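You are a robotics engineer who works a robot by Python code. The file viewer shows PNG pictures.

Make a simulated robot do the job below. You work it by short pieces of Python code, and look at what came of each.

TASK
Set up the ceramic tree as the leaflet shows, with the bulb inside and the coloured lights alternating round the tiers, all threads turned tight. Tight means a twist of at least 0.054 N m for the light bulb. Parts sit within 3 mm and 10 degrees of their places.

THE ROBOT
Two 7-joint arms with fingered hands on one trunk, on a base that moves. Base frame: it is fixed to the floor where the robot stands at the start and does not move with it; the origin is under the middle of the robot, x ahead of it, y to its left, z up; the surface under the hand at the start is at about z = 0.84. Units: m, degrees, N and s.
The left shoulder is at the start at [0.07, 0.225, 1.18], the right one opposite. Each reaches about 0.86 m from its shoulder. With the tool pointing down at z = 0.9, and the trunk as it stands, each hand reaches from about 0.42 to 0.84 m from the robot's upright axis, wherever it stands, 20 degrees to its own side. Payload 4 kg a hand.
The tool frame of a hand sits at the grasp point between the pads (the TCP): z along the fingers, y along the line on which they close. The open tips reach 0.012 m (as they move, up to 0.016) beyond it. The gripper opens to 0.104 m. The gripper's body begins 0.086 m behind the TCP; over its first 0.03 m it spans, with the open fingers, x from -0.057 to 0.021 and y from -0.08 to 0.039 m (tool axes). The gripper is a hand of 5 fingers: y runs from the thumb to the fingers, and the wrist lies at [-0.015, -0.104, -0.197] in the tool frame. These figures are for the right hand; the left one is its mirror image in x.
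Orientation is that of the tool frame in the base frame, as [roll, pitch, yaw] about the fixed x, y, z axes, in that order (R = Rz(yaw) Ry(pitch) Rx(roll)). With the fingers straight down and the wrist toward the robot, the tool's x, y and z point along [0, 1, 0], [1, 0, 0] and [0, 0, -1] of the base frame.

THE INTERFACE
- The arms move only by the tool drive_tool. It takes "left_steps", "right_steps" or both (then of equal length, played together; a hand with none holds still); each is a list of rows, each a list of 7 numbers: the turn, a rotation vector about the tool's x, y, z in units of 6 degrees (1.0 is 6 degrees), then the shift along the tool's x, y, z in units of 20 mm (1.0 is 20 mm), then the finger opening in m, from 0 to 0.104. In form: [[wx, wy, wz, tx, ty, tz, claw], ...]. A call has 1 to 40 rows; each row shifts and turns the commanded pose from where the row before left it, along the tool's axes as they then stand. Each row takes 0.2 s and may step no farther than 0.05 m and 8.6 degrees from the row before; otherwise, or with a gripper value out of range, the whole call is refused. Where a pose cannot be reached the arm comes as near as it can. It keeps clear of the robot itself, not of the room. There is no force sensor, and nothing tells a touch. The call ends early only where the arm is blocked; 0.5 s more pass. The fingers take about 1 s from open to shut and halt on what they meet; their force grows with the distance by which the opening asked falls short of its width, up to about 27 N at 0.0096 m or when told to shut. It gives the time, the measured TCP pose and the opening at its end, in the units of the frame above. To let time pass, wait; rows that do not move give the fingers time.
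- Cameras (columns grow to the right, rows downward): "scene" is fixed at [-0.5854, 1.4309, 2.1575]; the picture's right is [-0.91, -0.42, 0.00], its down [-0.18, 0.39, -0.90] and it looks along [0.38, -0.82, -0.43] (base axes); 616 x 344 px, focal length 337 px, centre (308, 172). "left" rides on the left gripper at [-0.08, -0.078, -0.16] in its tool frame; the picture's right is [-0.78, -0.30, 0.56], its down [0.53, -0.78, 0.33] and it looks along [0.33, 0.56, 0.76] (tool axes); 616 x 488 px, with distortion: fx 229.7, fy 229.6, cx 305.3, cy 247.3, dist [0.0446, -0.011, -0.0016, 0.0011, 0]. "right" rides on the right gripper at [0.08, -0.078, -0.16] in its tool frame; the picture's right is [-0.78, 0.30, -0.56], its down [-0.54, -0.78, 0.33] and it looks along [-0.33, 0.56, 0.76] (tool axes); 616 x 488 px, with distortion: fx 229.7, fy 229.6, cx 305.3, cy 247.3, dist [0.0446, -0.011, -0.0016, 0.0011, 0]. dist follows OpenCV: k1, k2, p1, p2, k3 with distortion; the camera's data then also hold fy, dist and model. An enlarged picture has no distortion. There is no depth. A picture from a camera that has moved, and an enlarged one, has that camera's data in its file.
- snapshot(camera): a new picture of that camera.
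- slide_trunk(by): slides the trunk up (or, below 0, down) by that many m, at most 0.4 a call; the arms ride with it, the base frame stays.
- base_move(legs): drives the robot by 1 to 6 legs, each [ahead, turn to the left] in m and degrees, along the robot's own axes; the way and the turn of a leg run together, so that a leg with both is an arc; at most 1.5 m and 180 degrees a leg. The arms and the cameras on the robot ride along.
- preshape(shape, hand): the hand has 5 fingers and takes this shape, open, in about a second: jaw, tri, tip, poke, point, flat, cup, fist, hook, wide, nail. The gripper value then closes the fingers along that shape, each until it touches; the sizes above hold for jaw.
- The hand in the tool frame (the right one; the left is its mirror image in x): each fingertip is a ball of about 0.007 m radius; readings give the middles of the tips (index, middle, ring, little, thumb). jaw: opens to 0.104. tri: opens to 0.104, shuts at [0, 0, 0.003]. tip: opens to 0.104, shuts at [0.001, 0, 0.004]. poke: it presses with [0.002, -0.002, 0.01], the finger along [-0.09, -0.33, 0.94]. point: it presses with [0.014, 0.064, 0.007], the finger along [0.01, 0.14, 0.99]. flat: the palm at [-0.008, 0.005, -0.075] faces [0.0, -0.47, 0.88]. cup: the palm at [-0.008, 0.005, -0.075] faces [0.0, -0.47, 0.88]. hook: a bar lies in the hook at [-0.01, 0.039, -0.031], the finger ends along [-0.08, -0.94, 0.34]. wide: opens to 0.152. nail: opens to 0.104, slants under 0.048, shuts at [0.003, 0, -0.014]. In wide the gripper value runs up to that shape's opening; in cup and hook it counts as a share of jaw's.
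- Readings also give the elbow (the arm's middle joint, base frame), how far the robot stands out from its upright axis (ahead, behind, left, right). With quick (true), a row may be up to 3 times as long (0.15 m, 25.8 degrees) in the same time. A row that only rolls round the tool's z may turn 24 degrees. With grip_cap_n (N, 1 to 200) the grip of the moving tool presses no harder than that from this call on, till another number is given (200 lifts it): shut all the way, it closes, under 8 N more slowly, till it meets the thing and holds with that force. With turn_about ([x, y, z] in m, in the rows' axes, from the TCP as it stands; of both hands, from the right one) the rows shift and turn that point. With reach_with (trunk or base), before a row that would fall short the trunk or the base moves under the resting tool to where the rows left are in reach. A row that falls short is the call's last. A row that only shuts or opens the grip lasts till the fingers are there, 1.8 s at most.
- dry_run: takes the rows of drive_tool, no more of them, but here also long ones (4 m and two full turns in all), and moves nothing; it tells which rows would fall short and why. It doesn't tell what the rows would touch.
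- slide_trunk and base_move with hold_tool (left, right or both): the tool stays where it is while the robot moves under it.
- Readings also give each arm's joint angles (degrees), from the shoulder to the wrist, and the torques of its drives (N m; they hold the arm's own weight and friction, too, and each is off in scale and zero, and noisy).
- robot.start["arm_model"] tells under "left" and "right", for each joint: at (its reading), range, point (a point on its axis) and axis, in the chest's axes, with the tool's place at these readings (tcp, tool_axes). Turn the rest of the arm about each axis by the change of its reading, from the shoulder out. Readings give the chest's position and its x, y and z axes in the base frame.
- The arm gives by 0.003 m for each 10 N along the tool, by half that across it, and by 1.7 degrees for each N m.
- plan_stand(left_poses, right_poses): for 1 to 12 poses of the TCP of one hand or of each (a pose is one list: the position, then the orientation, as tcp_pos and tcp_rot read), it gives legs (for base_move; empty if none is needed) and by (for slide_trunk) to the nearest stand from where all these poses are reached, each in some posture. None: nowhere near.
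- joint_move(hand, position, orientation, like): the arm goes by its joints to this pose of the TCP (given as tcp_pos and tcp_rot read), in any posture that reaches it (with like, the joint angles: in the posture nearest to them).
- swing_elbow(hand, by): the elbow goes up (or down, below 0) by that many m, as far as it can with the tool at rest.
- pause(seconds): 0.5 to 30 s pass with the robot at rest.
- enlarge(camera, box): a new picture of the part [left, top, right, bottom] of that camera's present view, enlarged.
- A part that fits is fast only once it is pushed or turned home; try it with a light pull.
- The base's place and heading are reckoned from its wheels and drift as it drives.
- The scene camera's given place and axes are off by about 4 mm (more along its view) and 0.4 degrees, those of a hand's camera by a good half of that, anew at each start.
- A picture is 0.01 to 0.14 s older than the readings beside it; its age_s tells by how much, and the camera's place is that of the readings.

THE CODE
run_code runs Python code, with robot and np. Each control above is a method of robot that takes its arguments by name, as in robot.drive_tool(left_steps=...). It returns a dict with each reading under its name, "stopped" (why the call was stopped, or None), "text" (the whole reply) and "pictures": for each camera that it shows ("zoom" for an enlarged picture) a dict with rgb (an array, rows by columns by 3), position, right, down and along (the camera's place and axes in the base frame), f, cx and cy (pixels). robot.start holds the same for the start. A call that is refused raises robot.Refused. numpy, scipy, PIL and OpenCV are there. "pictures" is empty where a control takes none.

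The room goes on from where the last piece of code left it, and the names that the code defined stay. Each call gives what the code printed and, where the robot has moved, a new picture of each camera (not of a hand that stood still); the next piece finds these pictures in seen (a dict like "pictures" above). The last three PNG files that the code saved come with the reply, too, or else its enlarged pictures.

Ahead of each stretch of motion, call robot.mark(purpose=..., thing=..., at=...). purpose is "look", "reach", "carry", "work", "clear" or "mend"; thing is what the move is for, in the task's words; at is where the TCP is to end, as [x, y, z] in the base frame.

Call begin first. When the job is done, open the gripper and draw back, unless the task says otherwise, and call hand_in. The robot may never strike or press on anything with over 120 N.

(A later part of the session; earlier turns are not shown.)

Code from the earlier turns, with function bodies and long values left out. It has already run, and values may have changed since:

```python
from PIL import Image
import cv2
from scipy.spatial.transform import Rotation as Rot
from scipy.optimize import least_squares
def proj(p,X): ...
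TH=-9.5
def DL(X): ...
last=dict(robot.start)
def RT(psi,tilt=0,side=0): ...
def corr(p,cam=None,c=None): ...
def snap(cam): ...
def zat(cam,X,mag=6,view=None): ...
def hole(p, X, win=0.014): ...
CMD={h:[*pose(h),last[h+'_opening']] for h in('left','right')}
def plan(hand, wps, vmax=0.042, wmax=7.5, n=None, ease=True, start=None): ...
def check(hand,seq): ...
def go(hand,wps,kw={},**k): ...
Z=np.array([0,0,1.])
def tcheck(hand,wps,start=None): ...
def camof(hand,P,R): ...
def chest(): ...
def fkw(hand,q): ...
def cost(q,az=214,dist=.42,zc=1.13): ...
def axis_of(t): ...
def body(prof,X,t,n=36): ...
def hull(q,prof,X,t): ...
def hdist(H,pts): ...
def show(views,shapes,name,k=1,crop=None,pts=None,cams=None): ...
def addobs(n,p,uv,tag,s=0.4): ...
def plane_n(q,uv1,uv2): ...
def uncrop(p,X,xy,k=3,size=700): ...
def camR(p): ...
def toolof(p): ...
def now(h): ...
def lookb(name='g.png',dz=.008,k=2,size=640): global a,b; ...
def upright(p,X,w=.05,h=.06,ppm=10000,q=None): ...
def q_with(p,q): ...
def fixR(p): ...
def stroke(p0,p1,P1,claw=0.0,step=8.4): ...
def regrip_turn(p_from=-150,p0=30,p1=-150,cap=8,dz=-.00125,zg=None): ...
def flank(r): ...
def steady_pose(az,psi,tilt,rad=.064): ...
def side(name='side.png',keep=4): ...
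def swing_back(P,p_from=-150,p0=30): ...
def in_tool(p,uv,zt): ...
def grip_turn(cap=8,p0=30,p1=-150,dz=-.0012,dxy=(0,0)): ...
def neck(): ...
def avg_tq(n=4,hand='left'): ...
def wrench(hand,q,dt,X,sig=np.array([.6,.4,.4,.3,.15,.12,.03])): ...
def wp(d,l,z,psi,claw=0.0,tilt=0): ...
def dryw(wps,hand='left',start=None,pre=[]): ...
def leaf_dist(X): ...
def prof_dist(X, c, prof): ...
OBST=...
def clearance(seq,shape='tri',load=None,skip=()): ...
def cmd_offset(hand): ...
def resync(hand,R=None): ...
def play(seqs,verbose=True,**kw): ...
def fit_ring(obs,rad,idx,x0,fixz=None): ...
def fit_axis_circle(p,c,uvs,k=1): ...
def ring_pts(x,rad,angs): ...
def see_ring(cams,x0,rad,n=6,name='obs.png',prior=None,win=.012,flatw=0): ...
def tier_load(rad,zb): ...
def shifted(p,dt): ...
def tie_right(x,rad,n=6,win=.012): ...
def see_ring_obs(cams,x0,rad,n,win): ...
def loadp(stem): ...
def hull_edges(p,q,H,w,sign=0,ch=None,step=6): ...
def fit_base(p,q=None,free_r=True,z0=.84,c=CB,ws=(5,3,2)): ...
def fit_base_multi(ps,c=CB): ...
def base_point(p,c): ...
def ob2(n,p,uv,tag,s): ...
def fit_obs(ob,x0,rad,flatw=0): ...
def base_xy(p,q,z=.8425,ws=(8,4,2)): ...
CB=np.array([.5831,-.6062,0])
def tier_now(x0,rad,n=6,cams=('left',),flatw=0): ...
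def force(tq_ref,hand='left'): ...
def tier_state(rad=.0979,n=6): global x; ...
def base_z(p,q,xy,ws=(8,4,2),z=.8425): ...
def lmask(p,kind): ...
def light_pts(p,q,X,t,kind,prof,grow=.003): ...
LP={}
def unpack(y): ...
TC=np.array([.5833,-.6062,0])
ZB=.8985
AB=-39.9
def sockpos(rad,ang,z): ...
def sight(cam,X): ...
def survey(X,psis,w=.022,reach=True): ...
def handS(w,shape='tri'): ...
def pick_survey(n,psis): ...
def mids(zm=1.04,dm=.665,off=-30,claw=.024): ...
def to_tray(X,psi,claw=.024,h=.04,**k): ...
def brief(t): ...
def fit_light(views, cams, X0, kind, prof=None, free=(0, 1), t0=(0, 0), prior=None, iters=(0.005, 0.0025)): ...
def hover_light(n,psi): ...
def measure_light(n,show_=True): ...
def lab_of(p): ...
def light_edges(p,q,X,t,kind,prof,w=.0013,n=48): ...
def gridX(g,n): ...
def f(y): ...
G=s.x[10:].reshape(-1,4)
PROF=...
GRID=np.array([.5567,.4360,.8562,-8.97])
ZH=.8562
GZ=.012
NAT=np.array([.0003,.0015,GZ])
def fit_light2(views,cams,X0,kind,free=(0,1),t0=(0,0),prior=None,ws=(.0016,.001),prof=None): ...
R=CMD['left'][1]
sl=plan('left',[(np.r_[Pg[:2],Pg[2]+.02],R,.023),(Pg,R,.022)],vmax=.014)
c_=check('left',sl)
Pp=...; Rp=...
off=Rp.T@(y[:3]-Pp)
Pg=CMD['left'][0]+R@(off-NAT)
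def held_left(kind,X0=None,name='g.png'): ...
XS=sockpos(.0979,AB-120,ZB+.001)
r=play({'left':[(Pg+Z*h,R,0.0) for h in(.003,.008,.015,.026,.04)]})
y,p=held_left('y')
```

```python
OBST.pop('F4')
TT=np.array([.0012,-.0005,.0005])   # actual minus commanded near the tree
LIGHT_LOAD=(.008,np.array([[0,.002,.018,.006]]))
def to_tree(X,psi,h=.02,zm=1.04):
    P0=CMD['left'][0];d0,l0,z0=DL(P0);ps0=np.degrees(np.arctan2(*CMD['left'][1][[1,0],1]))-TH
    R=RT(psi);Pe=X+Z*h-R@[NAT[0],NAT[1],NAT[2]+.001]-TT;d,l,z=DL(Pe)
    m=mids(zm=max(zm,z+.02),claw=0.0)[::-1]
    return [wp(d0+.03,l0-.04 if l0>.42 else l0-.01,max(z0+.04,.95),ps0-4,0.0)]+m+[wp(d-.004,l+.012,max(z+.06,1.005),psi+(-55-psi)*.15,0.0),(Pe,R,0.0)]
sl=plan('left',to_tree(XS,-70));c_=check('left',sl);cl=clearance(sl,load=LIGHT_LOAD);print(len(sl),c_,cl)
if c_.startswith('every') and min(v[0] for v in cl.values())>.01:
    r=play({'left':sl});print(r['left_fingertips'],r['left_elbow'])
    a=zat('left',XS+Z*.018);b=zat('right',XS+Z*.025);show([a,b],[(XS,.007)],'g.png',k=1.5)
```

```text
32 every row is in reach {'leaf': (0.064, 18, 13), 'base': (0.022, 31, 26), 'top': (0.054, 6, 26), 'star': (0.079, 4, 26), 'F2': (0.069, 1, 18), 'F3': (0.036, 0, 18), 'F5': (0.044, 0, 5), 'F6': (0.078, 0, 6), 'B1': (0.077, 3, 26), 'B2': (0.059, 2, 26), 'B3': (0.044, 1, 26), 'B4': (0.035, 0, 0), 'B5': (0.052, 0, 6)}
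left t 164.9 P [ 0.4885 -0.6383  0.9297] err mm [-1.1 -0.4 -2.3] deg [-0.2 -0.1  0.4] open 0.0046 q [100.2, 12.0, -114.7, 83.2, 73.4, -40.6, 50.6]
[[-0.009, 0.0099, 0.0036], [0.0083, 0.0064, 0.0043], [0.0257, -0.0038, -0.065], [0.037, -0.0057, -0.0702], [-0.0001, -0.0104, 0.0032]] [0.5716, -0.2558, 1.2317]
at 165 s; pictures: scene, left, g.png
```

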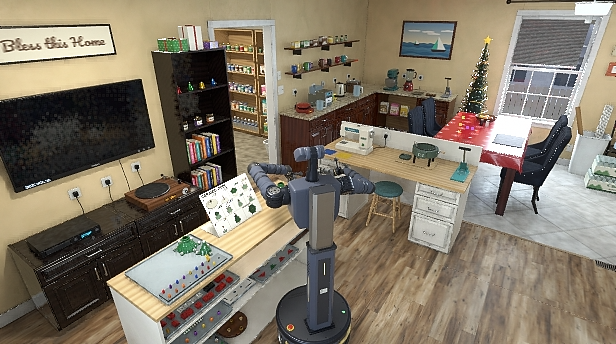

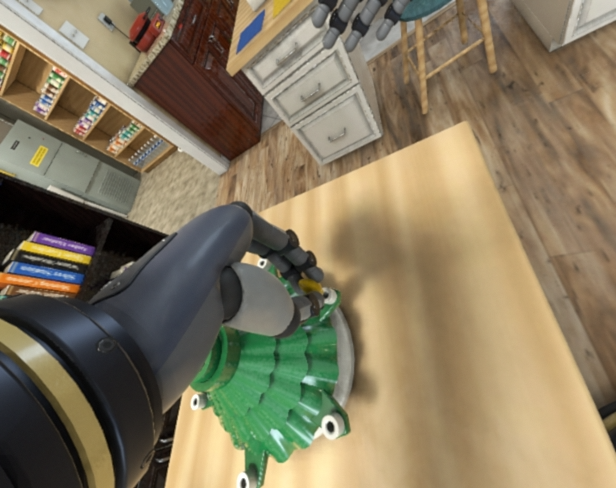

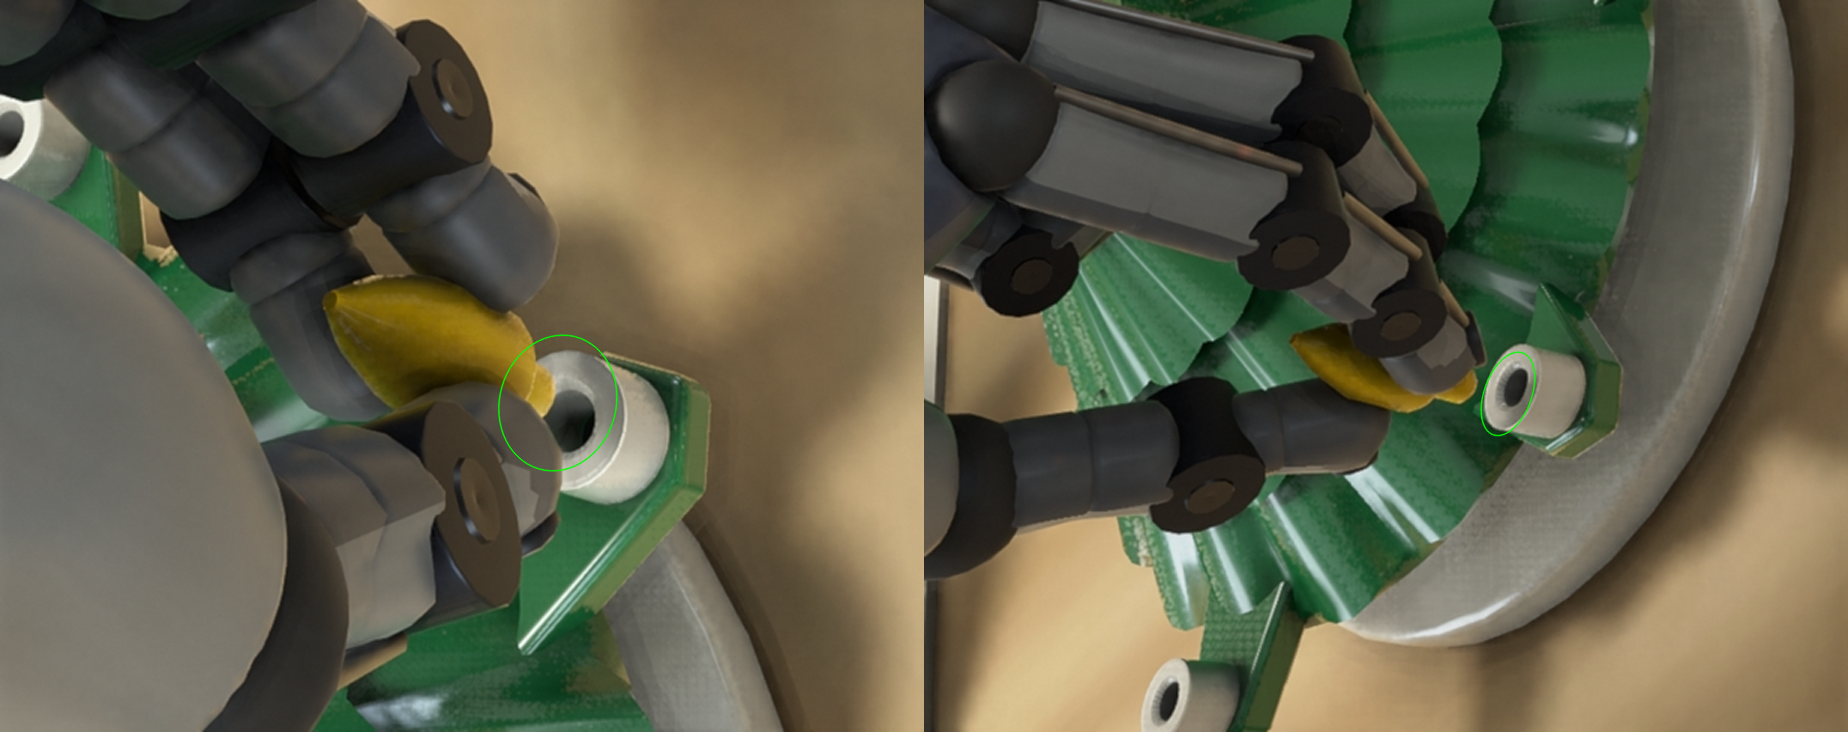

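```python
FILLED={}   # tier name -> set of socket indices that hold a light
TIER={'big':dict(x=np.array([*TC[:2],ZB,AB,0,0]),rad=.0979,n=6,full=set())}
def ring_both(tn,skip=()):
    T=TIER[tn];out={}
    for cam in('left','right'):
        x0=T['x'].copy();view=snap(cam);ob=[]
        for i in range(T['n']):
            if i in T['full'] or (cam,i) in skip: continue
            a1=-360/T['n']*i;X=ring_pts(x0,T['rad'],[a1])[0];p=zat(cam,X,6,view);h=None if p is None else hole(p,X,.010)
            if h is not None: ob.append((p,a1,np.array(h[:2]),h[2]))
        out[cam]=ob
    return out
ob=ring_both('big')
for cam in ob: print(cam,[(o[1],round(o[3]*1e6)) for o in ob[cam]])
def cam_shift(ob,x,rad,sig=.0013):
    f=lambda d:np.r_[np.concatenate([proj(shifted(o[0],d),ring_pts(x,rad,[o[1]])[0])-o[2] for o in ob]),d/sig]
    s=least_squares(f,np.zeros(3),x_scale=1e-3,loss='cauchy',f_scale=1.5);return s.x,s.fun[:-3].round(1)
T=TIER['big'];dl,el=cam_shift(ob['left'],T['x'],T['rad']);dr,er=cam_shift(ob['right'],T['x'],T['rad']);print(dl,el,dr,er)
qa,qb=shifted(a,dl),shifted(b,dr);Pp,Rp=toolof(a);Pp=Pp+dl
y,C,g=fit_light2([a,b],[qa,qb],Pp+Rp@[.0004,.0028,.0135],'y',free=(0,1,2,3,4),prior=[.003,.003,.003,.1,.1],ws=(.003,.0016,.001))
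print(y,np.degrees(y[3:]),g,[len(c) for c in C],Rp.T@(y[:3]-Pp),'to socket',XS-y[:3])
PEG=[(-.009,.0022),(-.008,.0028),(0,.0028)]
show([a,b],[(PROF,y[:3],y[3:]),(PEG,y[:3],y[3:]),(XS,.007),(XS-Z*.001,.003)],'g.png',k=4,crop=(XS+Z*.016,900),pts=C,cams=[qa,qb])
```

```text
left [(-60.0, 26), (-180.0, 54), (-300.0, 30)]
right [(-0.0, 21), (-60.0, 27), (-180.0, 30)]
[-0.0006 -0.0015  0.0012] [-2.3  0.   0.5 -4.5 -0.1  0.6] [-0.001   0.0003  0.0001] [-0.4 -0.2  0.1 -0.   0.3  0.3]
[ 0.4894 -0.6406  0.9184  0.     -0.0569] [ 0.0008 -3.2611] 0.79 [34, 28] [-0.      0.0019  0.011 ] to socket [ 0.002   0.0008 -0.0189]
at 165 s; pictures: g.png
```

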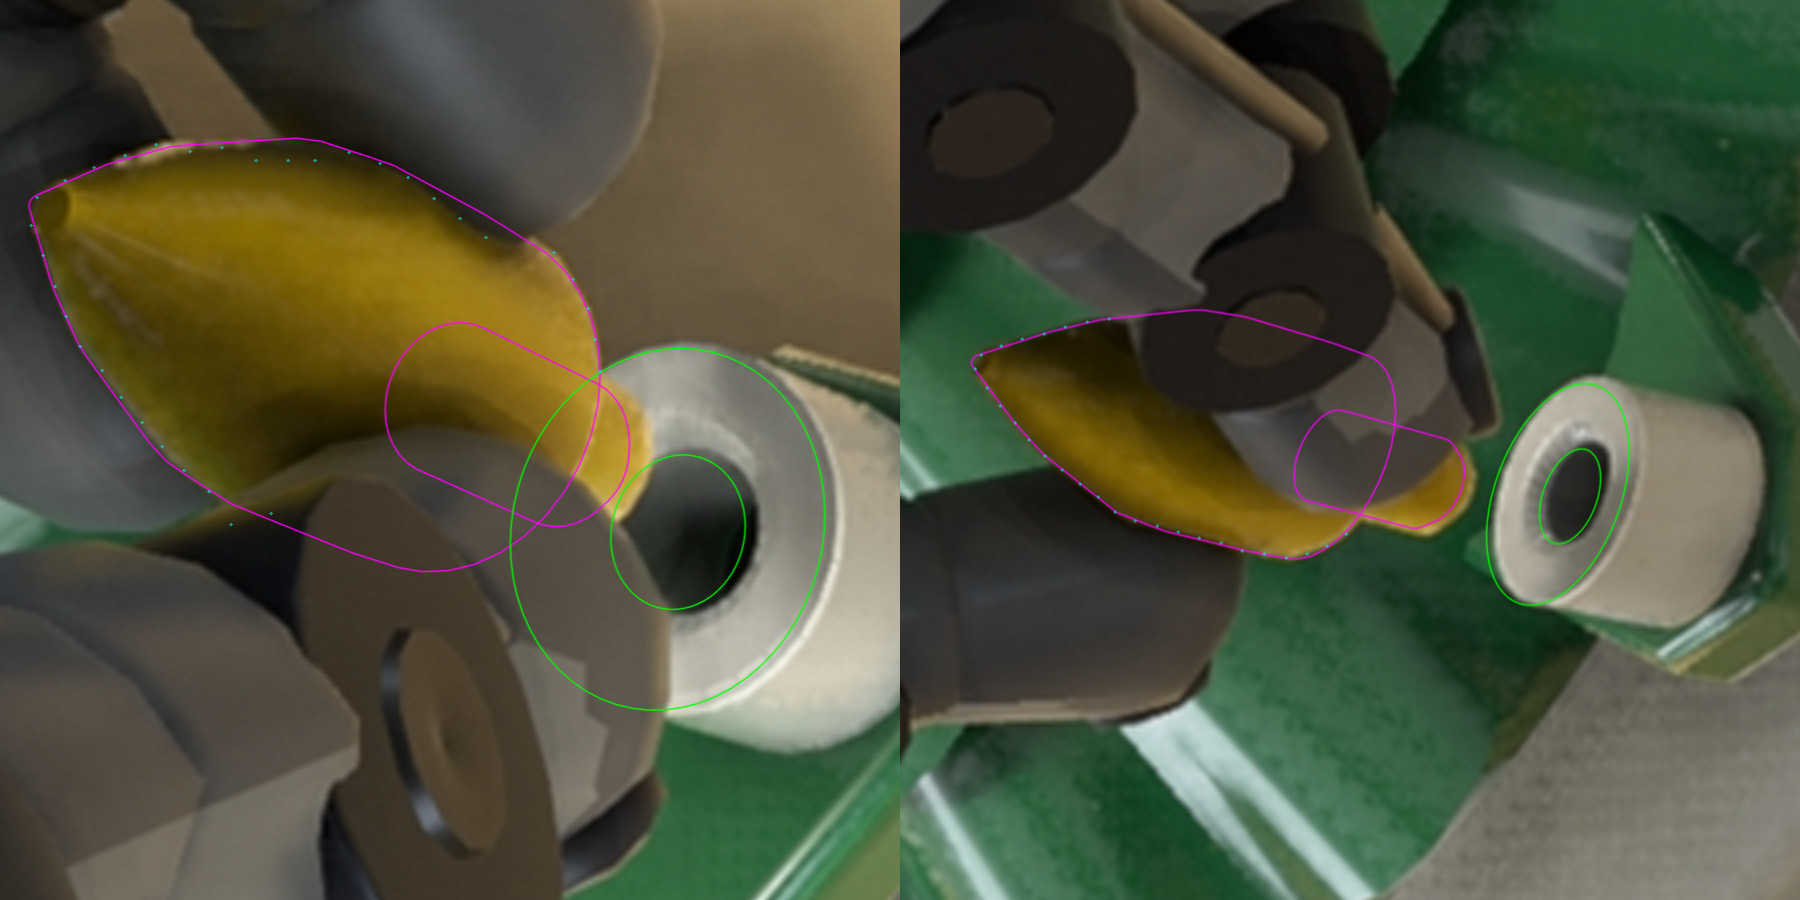

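```python
PEG=[(-.0098,.0024),(-.009,.003),(0,.003)];PL=.0098
HELD=dict(X=np.array([0,.0019,.011]),t=np.zeros(2))
def measure_fit(tn,i,kind,name='g.png',quiet=False,prof=None):
    T=TIER[tn];prof=prof or PROF
    XS=ring_pts(T['x'],T['rad'],[-360/T['n']*i])[0]+Z*.001
    ob=ring_both(tn,skip=[('left',i)]);sh={}
    for cam in ob:
        if len(ob[cam])>=2: sh[cam],e=cam_shift(ob[cam],T['x'],T['rad']);sh[cam+'e']=np.abs(e).max()
        elif len(ob[cam])==1: sh[cam],e=cam_shift(ob[cam],T['x'],T['rad'],.0007);sh[cam+'e']=-1
        else: sh[cam]=np.zeros(3);sh[cam+'e']=-2
    Pp,Rp=now('left');X0=Pp+sh['left']+Rp@HELD['X']
    a=zat('left',(X0+XS)/2+Z*.006);b=zat('right',(X0+XS)/2+Z*.006);qa,qb=shifted(a,sh['left']),shifted(b,sh['right'])
    y,C,g=fit_light2([a,b],[qa,qb],X0,kind,free=(0,1,2,3,4),t0=HELD['t'],prior=[.002,.002,.002,.06,.06],ws=(.003,.0016,.001),prof=prof)
    HELD['X']=Rp.T@(y[:3]-Pp-sh['left']);HELD['t']=y[3:].copy()
    tip=y[:3]-axis_of(y[3:])*PL;err=XS-tip
    print(f"shift L{np.round(sh['left']*1e3,1)} {len(ob['left'])}/{sh['lefte']} R{np.round(sh['right']*1e3,1)} {len(ob['right'])}/{sh['righte']} | in tool {np.round(HELD['X']*1e3,1)} lean {np.degrees(y[3:]).round(1)} good {g} {[len(c) for c in C]} | tip to mouth {np.round(err*1e3,1)} foot over socket {(y[2]-XS[2])*1e3:.1f}")
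    if name: show([a,b],[(prof,y[:3],y[3:]),(PEG,y[:3],y[3:]),(XS,.007),(XS-Z*.001,.003)],name,k=2.5,crop=((X0+XS)/2+Z*.006,620),pts=C,cams=[qa,qb])
    return dict(y=y,tip=tip,err=err,XS=XS,g=g,P=Pp+sh['left'],C=C)
def aligned(m,h):
    # commanded pose that stands the light upright with its peg's tip h over the mouth
    ax=axis_of(m['y'][3:]);dR=Rot.from_rotvec(np.cross(ax,Z)).as_matrix() if np.degrees(np.hypot(*ax[:2]))>1.5 else np.eye(3)
    arm=m['P']-m['tip'];return CMD['left'][0]+m['err']+Z*h+(dR@arm-arm),dR@CMD['left'][1],dR
m=dict(y=y,tip=y[:3]-axis_of(y[3:])*PL,P=Pp);m['err']=XS+[.0002,0,0]-m['tip']
P1,R1,dR=aligned(m,.003)
r=go('left',[(P1,R1,0.0)],vmax=.004,wmax=2)
m=measure_fit('big',2,'y')
```

```text
left t 166.1 P [ 0.492  -0.6369  0.9255] err mm [ 0.2 -0.4 -0.3] deg [0.2 0.2 0.3] open 0.0046 q [99.7, 13.5, -115.7, 85.3, 67.7, -37.6, 55.5]
shift L[ 0.4 -0.4  0.4] 3/2.6 R[-1.   0.4 -0. ] 3/0.4 | in tool [-0.2  1.5 10.4] lean [-0.4 -0.7] good 0.73 [35, 28] | tip to mouth [-0.7 -0.2 -6.5] foot over socket 16.3
at 166 s; pictures: scene, left, g.png
```

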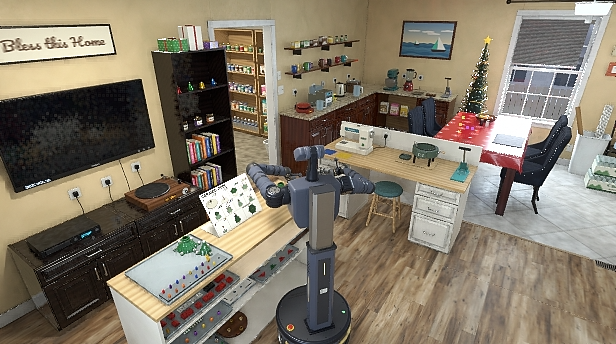

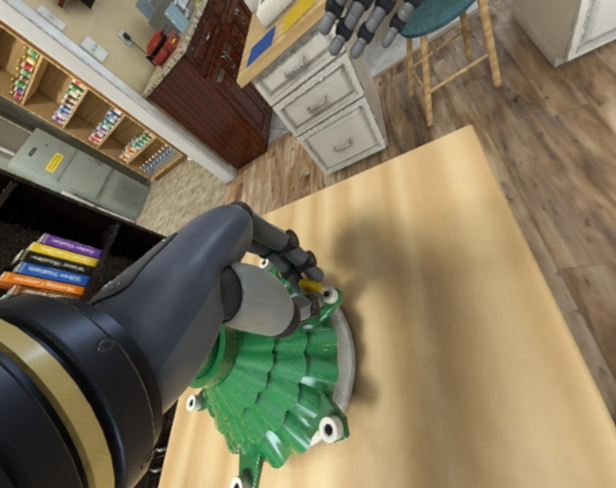

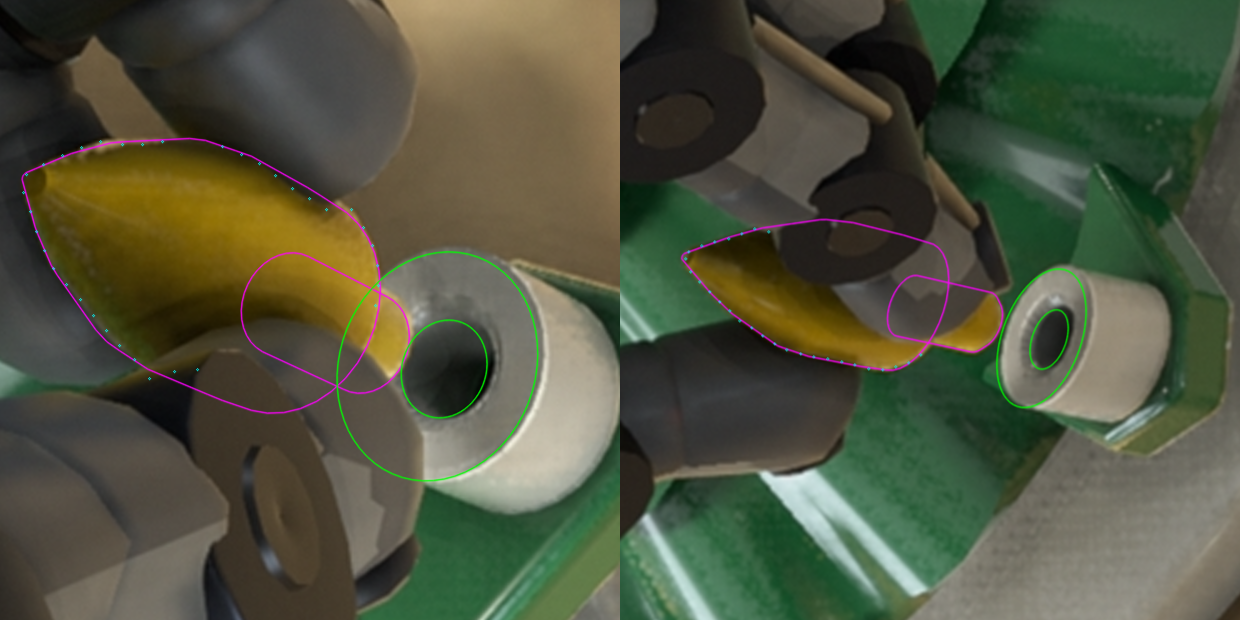

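```python
robot.mark(purpose='work',thing='yellow light',at=[float(v) for v in XS+Z*GZ])
tq_free=np.array(last['left_joint torques']);P0=CMD['left'][0]+[m['err'][0]*.8,m['err'][1]*.8,0]
r=go('left',[(P0-Z*.004,R1,0.0),(P0-Z*.0163,R1,0.0)],vmax=.004)
print('F',force(tq_free),r['left_fingertips'])
m=measure_fit('big',2,'y')
```

```text
left t 167.7 P [ 0.4923 -0.6356  0.9112] err mm [1.1 1.1 1.7] deg [0.2 0.2 0.3] open 0.0047 q [97.9, 13.2, -116.0, 84.8, 65.4, -37.1, 56.7]
F [-0.2  0.4 -0. ] [[-0.009, 0.0099, 0.0036], [0.0083, 0.0064, 0.0043], [0.0257, -0.0038, -0.065], [0.037, -0.0057, -0.0702], [-0.0001, -0.0104, 0.0032]]
shift L[-0.7 -0.4 -0.4] 3/10.2 R[-1.   0.3  0.3] 3/1.3 | in tool [ 0.1  2.2 11.1] lean [-0.4  0.2] good 0.66 [38, 27] | tip to mouth [0.1 0.1 8.7] foot over socket 1.1
at 168 s; pictures: scene, left, g.png
```

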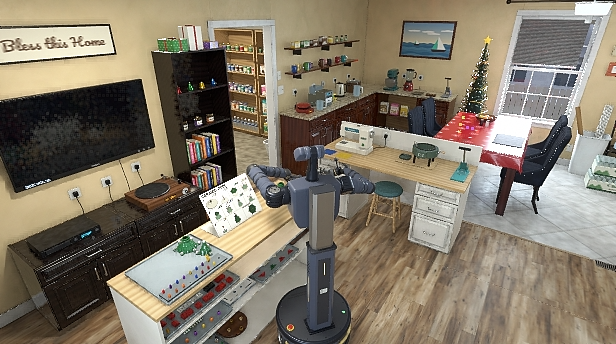

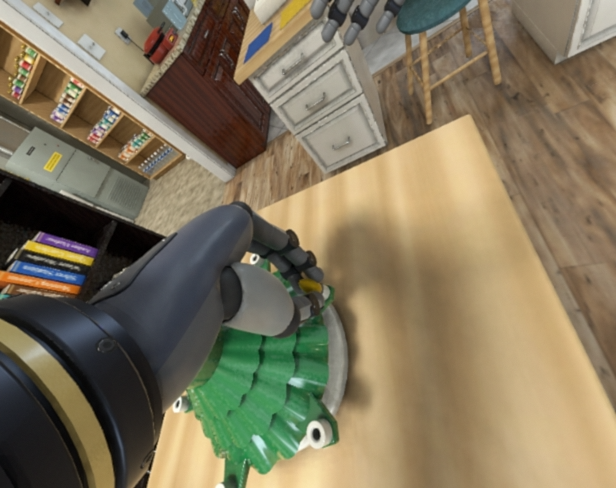

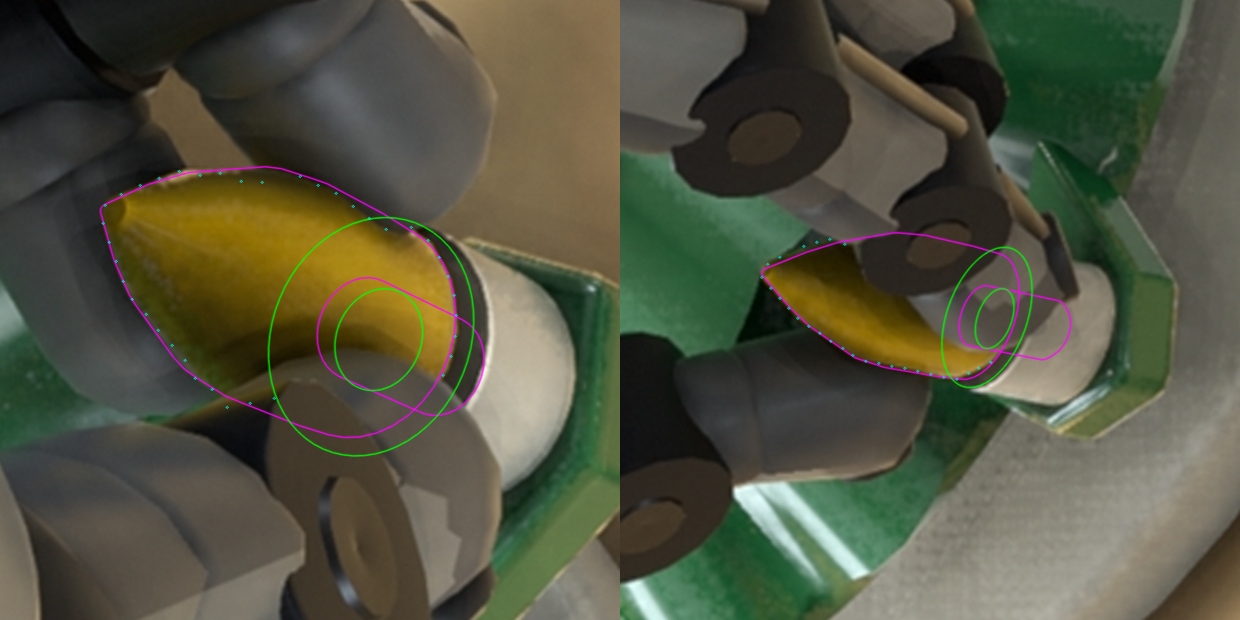

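```python
r=go('left',[(CMD['left'][0]-Z*.004,R1,0.0)],vmax=.002)
print('F',force(tq_free),r['left_fingertips'])
m=measure_fit('big',2,'y')
ob=ring_both('big');xx,e=fit_obs([o[:3] for o in ob['right']],TIER['big']['x'],.0979);print(xx,np.degrees(xx[4:]),len(ob['right']))
```

```text
left t 168.7 P [ 0.4908 -0.6368  0.9084] err mm [-0.4 -0.1  2.9] deg [-0.1 -0.   0.1] open 0.004 q [97.4, 13.2, -116.0, 84.8, 64.4, -36.9, 57.3]
F [ 0.6 -0.4 -3. ] [[-0.0088, 0.0088, 0.0041], [0.0087, 0.0073, 0.0044], [0.0257, -0.0038, -0.065], [0.037, -0.0057, -0.0702], [-0.0001, -0.0104, 0.0032]]
shift L[ 0.7 -1.4  0.3] 1/-1 R[ 0.2  1.6 -0.5] 3/6.0 | in tool [ 0.1  1.1 10.1] lean [-1.2 -1.7] good 0.7 [36, 25] | tip to mouth [ 0.2 -0.7 11.2] foot over socket -1.4
[  0.5839  -0.6069   0.8995 -40.3711   0.0147  -0.0339] [ 0.8399 -1.9432] 3
at 169 s; pictures: scene, left, g.png
```

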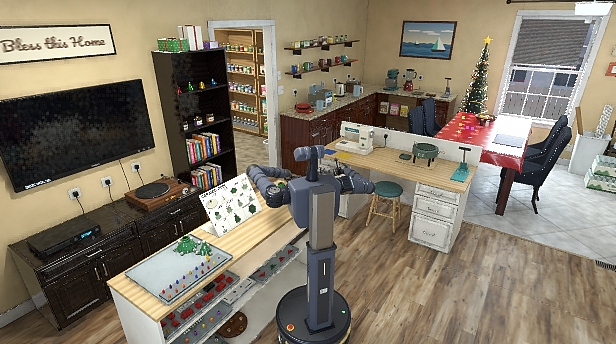

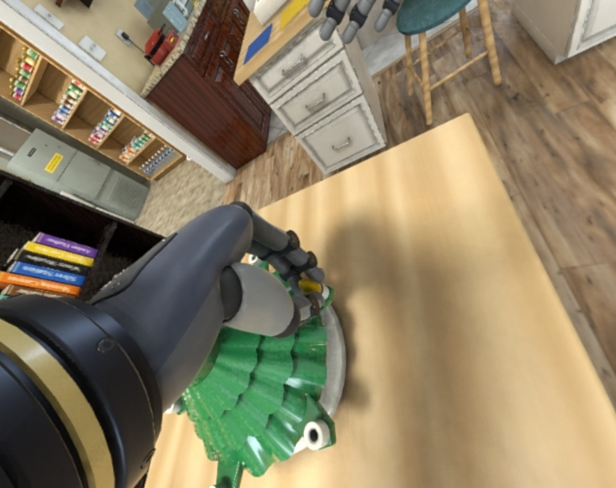

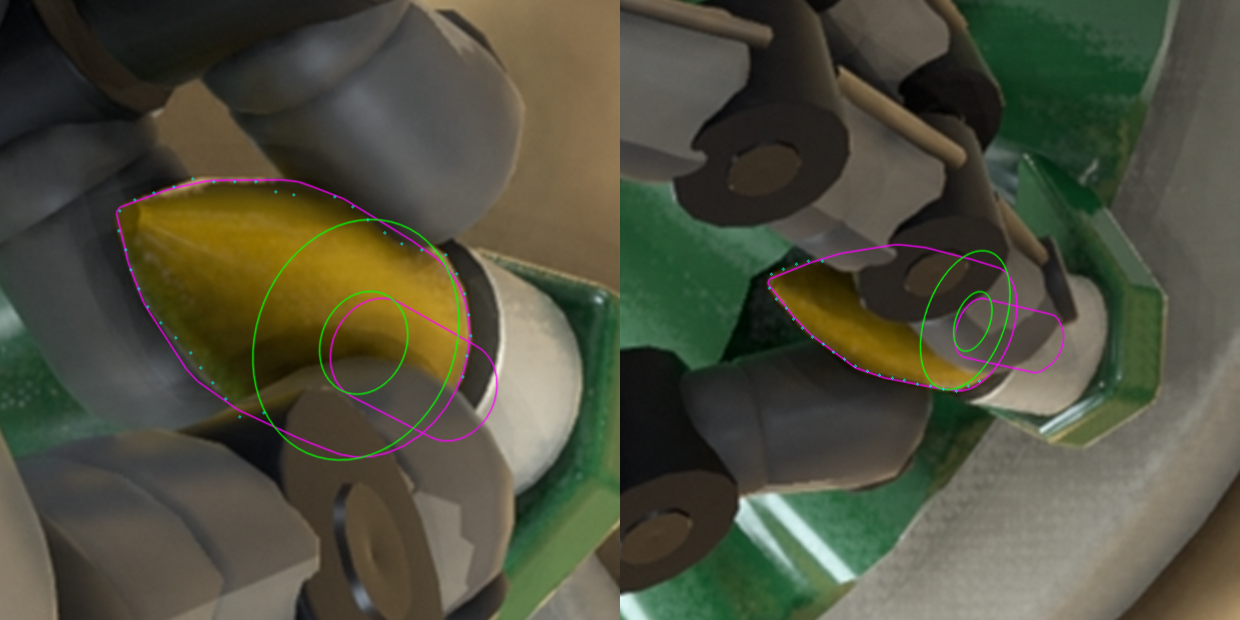

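```python
def closeup(X,name='g.png',k=6,size=700,n=3):
    ims=[]
    for cam in('left','right'):
        ps=[zat(cam,X) for _ in range(n)];p=ps[0];im=np.mean([q_['rgb'] for q_ in ps],0);im=(255*(im/255)**.75).astype(np.uint8)
        c=proj(corr(p),X);im=cv2.getRectSubPix(cv2.resize(im,None,fx=k,fy=k,interpolation=cv2.INTER_CUBIC),(size,size),(float((c[0]+.5)*k),float((c[1]+.5)*k)));ims.append(im)
    Image.fromarray(np.hstack(ims)).save(name);return ims
c0_=closeup(XS-Z*.002)
```

```text
at 169 s; pictures: g.png
```

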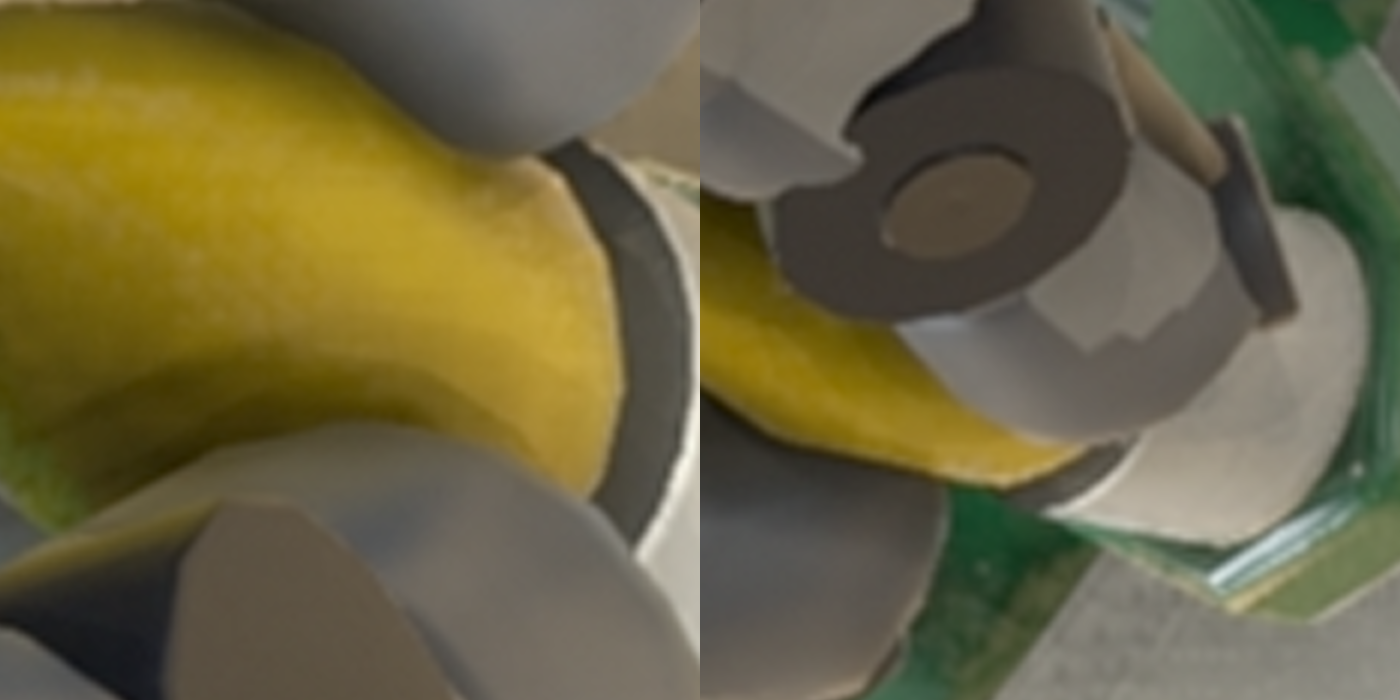

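```python
r=go('left',[(CMD['left'][0]-Z*.004,R1,0.0)],vmax=.002,kw=dict(grip_cap_n=10))
print('F',force(tq_free),r['left_fingertips'])
c1_=closeup(XS-Z*.004)
T=TIER['big'];_,_,obr=see_ring_obs(['right'],T['x'],.0979,6,.012);xx,e=fit_obs(obr,T['x'],.0979);print(xx,np.degrees(xx[4:]),len(obr))
pb=zat('right',CB+Z*.9,mag=3.2);show([pb],[],'g2.png',k=1.3)
```

```text
left t 169.8 P [ 0.4904 -0.6368  0.903 ] err mm [-0.8 -0.1  1.5] deg [-0.1 -0.   0.1] open 0.0044 q [96.8, 13.1, -116.1, 84.7, 63.5, -36.7, 57.8]
F [ 1.1  1.6 -2.4] [[-0.0088, 0.0088, 0.0041], [0.0087, 0.0073, 0.0044], [0.0257, -0.0038, -0.065], [0.0367, -0.0043, -0.0701], [0.0001, -0.0088, 0.0016]]
[  0.5817  -0.6063   0.9018 -40.6621   0.0451  -0.1109] [ 2.5814 -6.3537] 3
at 170 s; pictures: scene, left, g.png, g2.png
```

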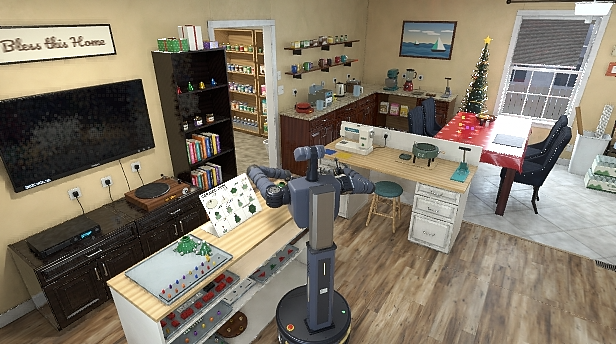

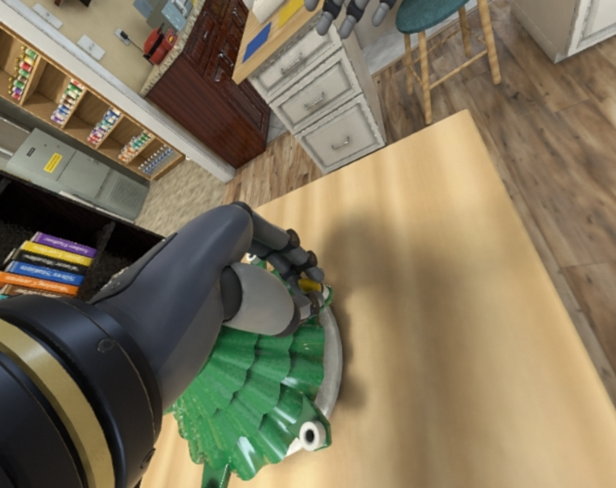

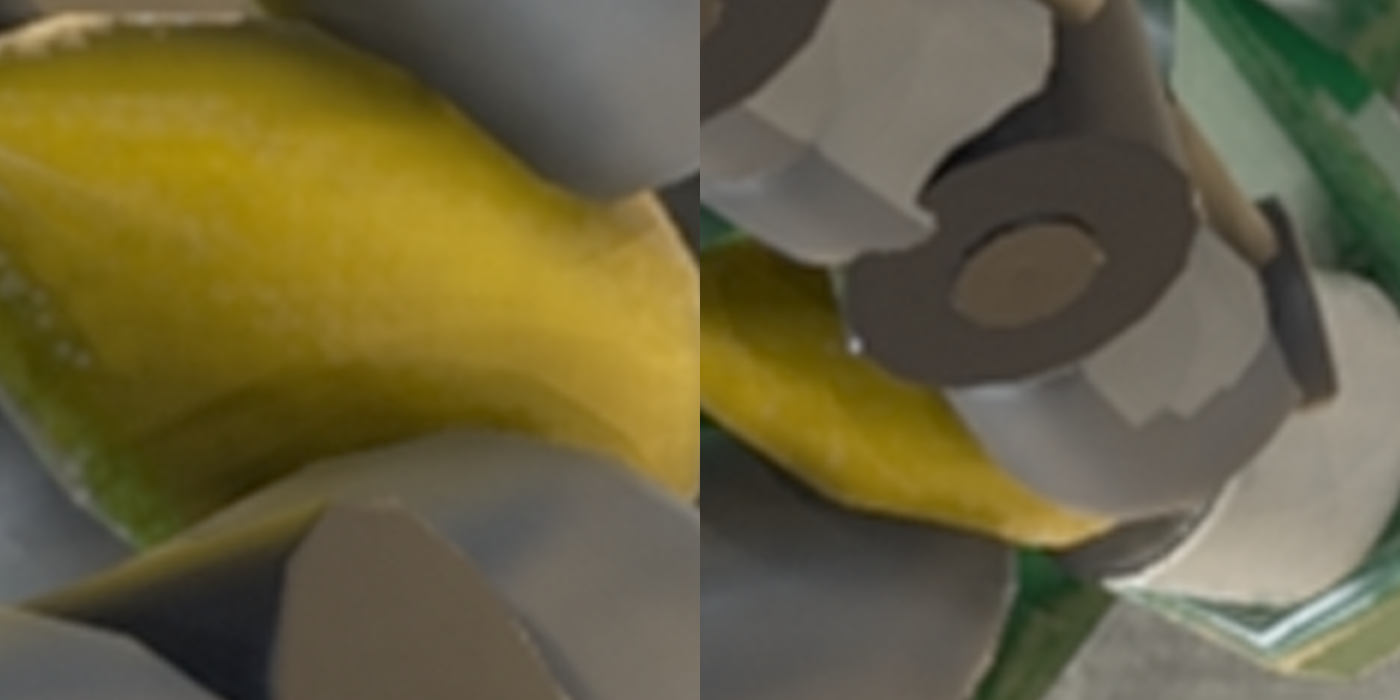

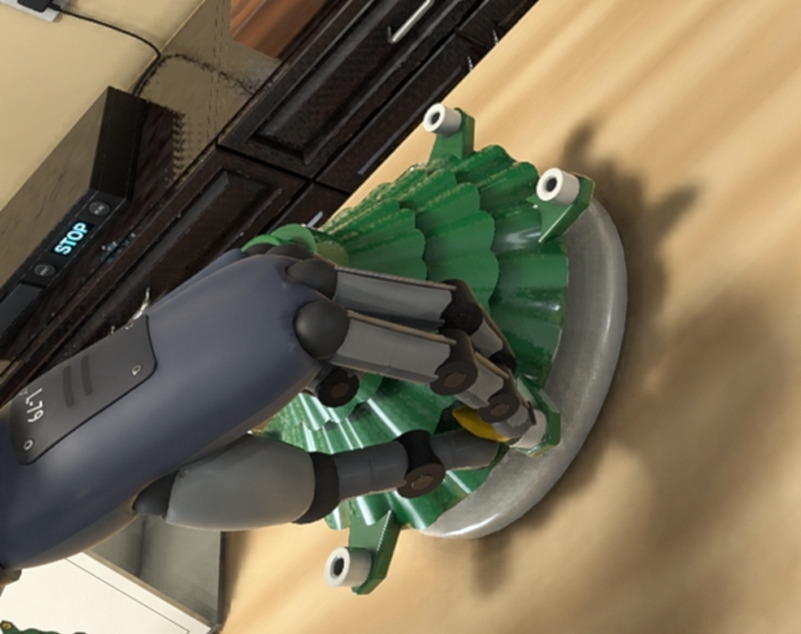

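```python
r=go('left',[(CMD['left'][0]+Z*.0085,R1,0.0)],vmax=.002,kw=dict(grip_cap_n=6))
print('F',force(tq_free),r['left_fingertips'])
c2_=closeup(XS+Z*.0)
_,_,obr=see_ring_obs(['right'],T['x'],.0979,6,.012);xx,e=fit_obs(obr,T['x'],.0979);print(xx,np.degrees(xx[4:]),len(obr))
```

```text
left t 171.2 P [ 0.4909 -0.637   0.9114] err mm [-0.3 -0.3  1.4] deg [-0.1 -0.   0.2] open 0.0033 q [97.6, 13.5, -115.7, 85.1, 64.6, -37.3, 57.0]
F [-0.1  1.4 -0.7] [[-0.0088, 0.0088, 0.0041], [0.0087, 0.0073, 0.0044], [0.0257, -0.0038, -0.065], [0.0367, -0.0043, -0.0701], [-0.0001, -0.0106, 0.0026]]
[  0.584   -0.6052   0.8976 -40.6196   0.0007   0.0011] [0.038  0.0628] 3
at 171 s; pictures: scene, left, g.png
```

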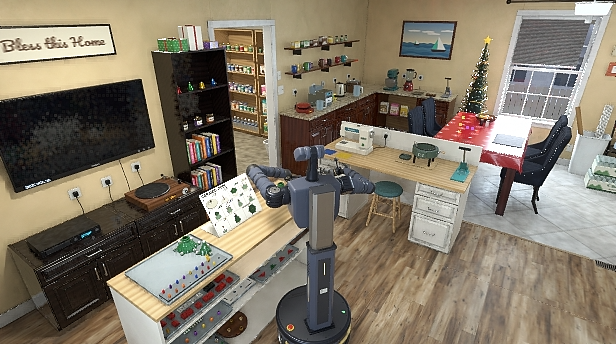

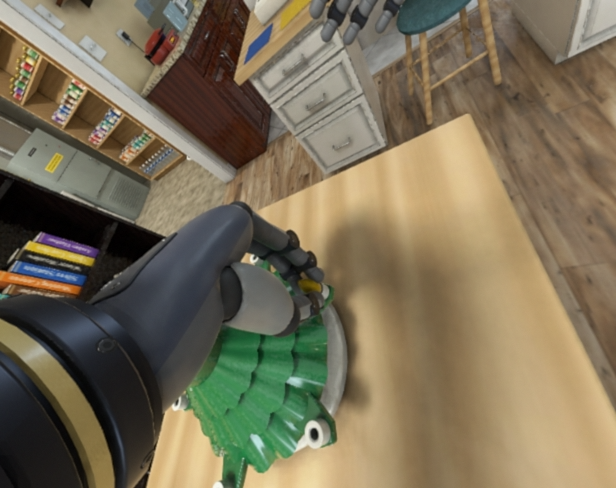

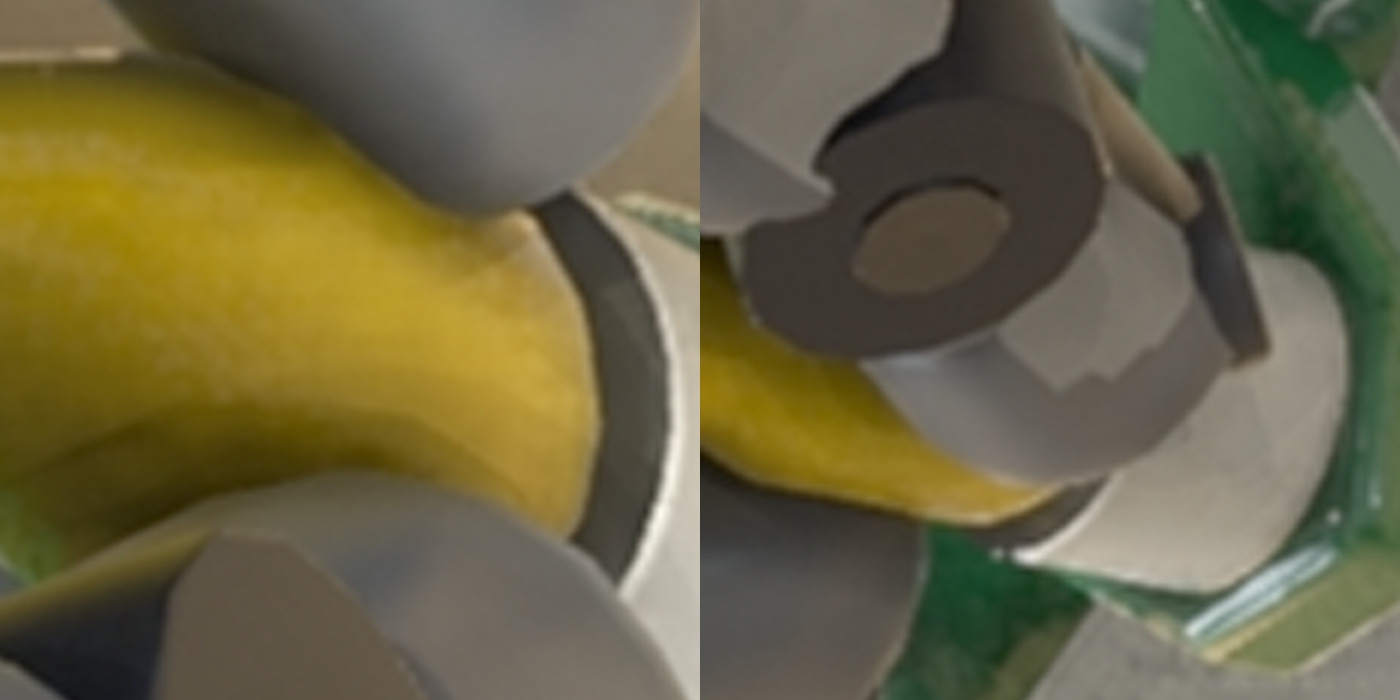

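```python
robot.mark(purpose='clear',thing='yellow light',at=[float(v) for v in XS+Z*.06])
r=play({'left':[(CMD['left'][0],R1,0.022)]})
c3_=closeup(XS+Z*.0)
m=measure_fit('big',2,'y',name='g2.png')
```

```text
left t 172.7 P [ 0.4906 -0.6373  0.911 ] err mm [-0.6 -0.6  1. ] deg [0.2 0.1 0.3] open 0.0225 q [97.5, 13.4, -115.7, 85.1, 64.6, -37.3, 57.0]
shift L[ 0.  -1.1 -0.4] 2/21.6 R[-0.  -0.5  0.5] 3/3.4 | in tool [ 0.4  2.2 11.1] lean [-0.2  0.3] good 0.76 [48, 38] | tip to mouth [ 0.8 -1.  10.2] foot over socket -0.4
at 173 s; pictures: scene, left, g.png, g2.png
```

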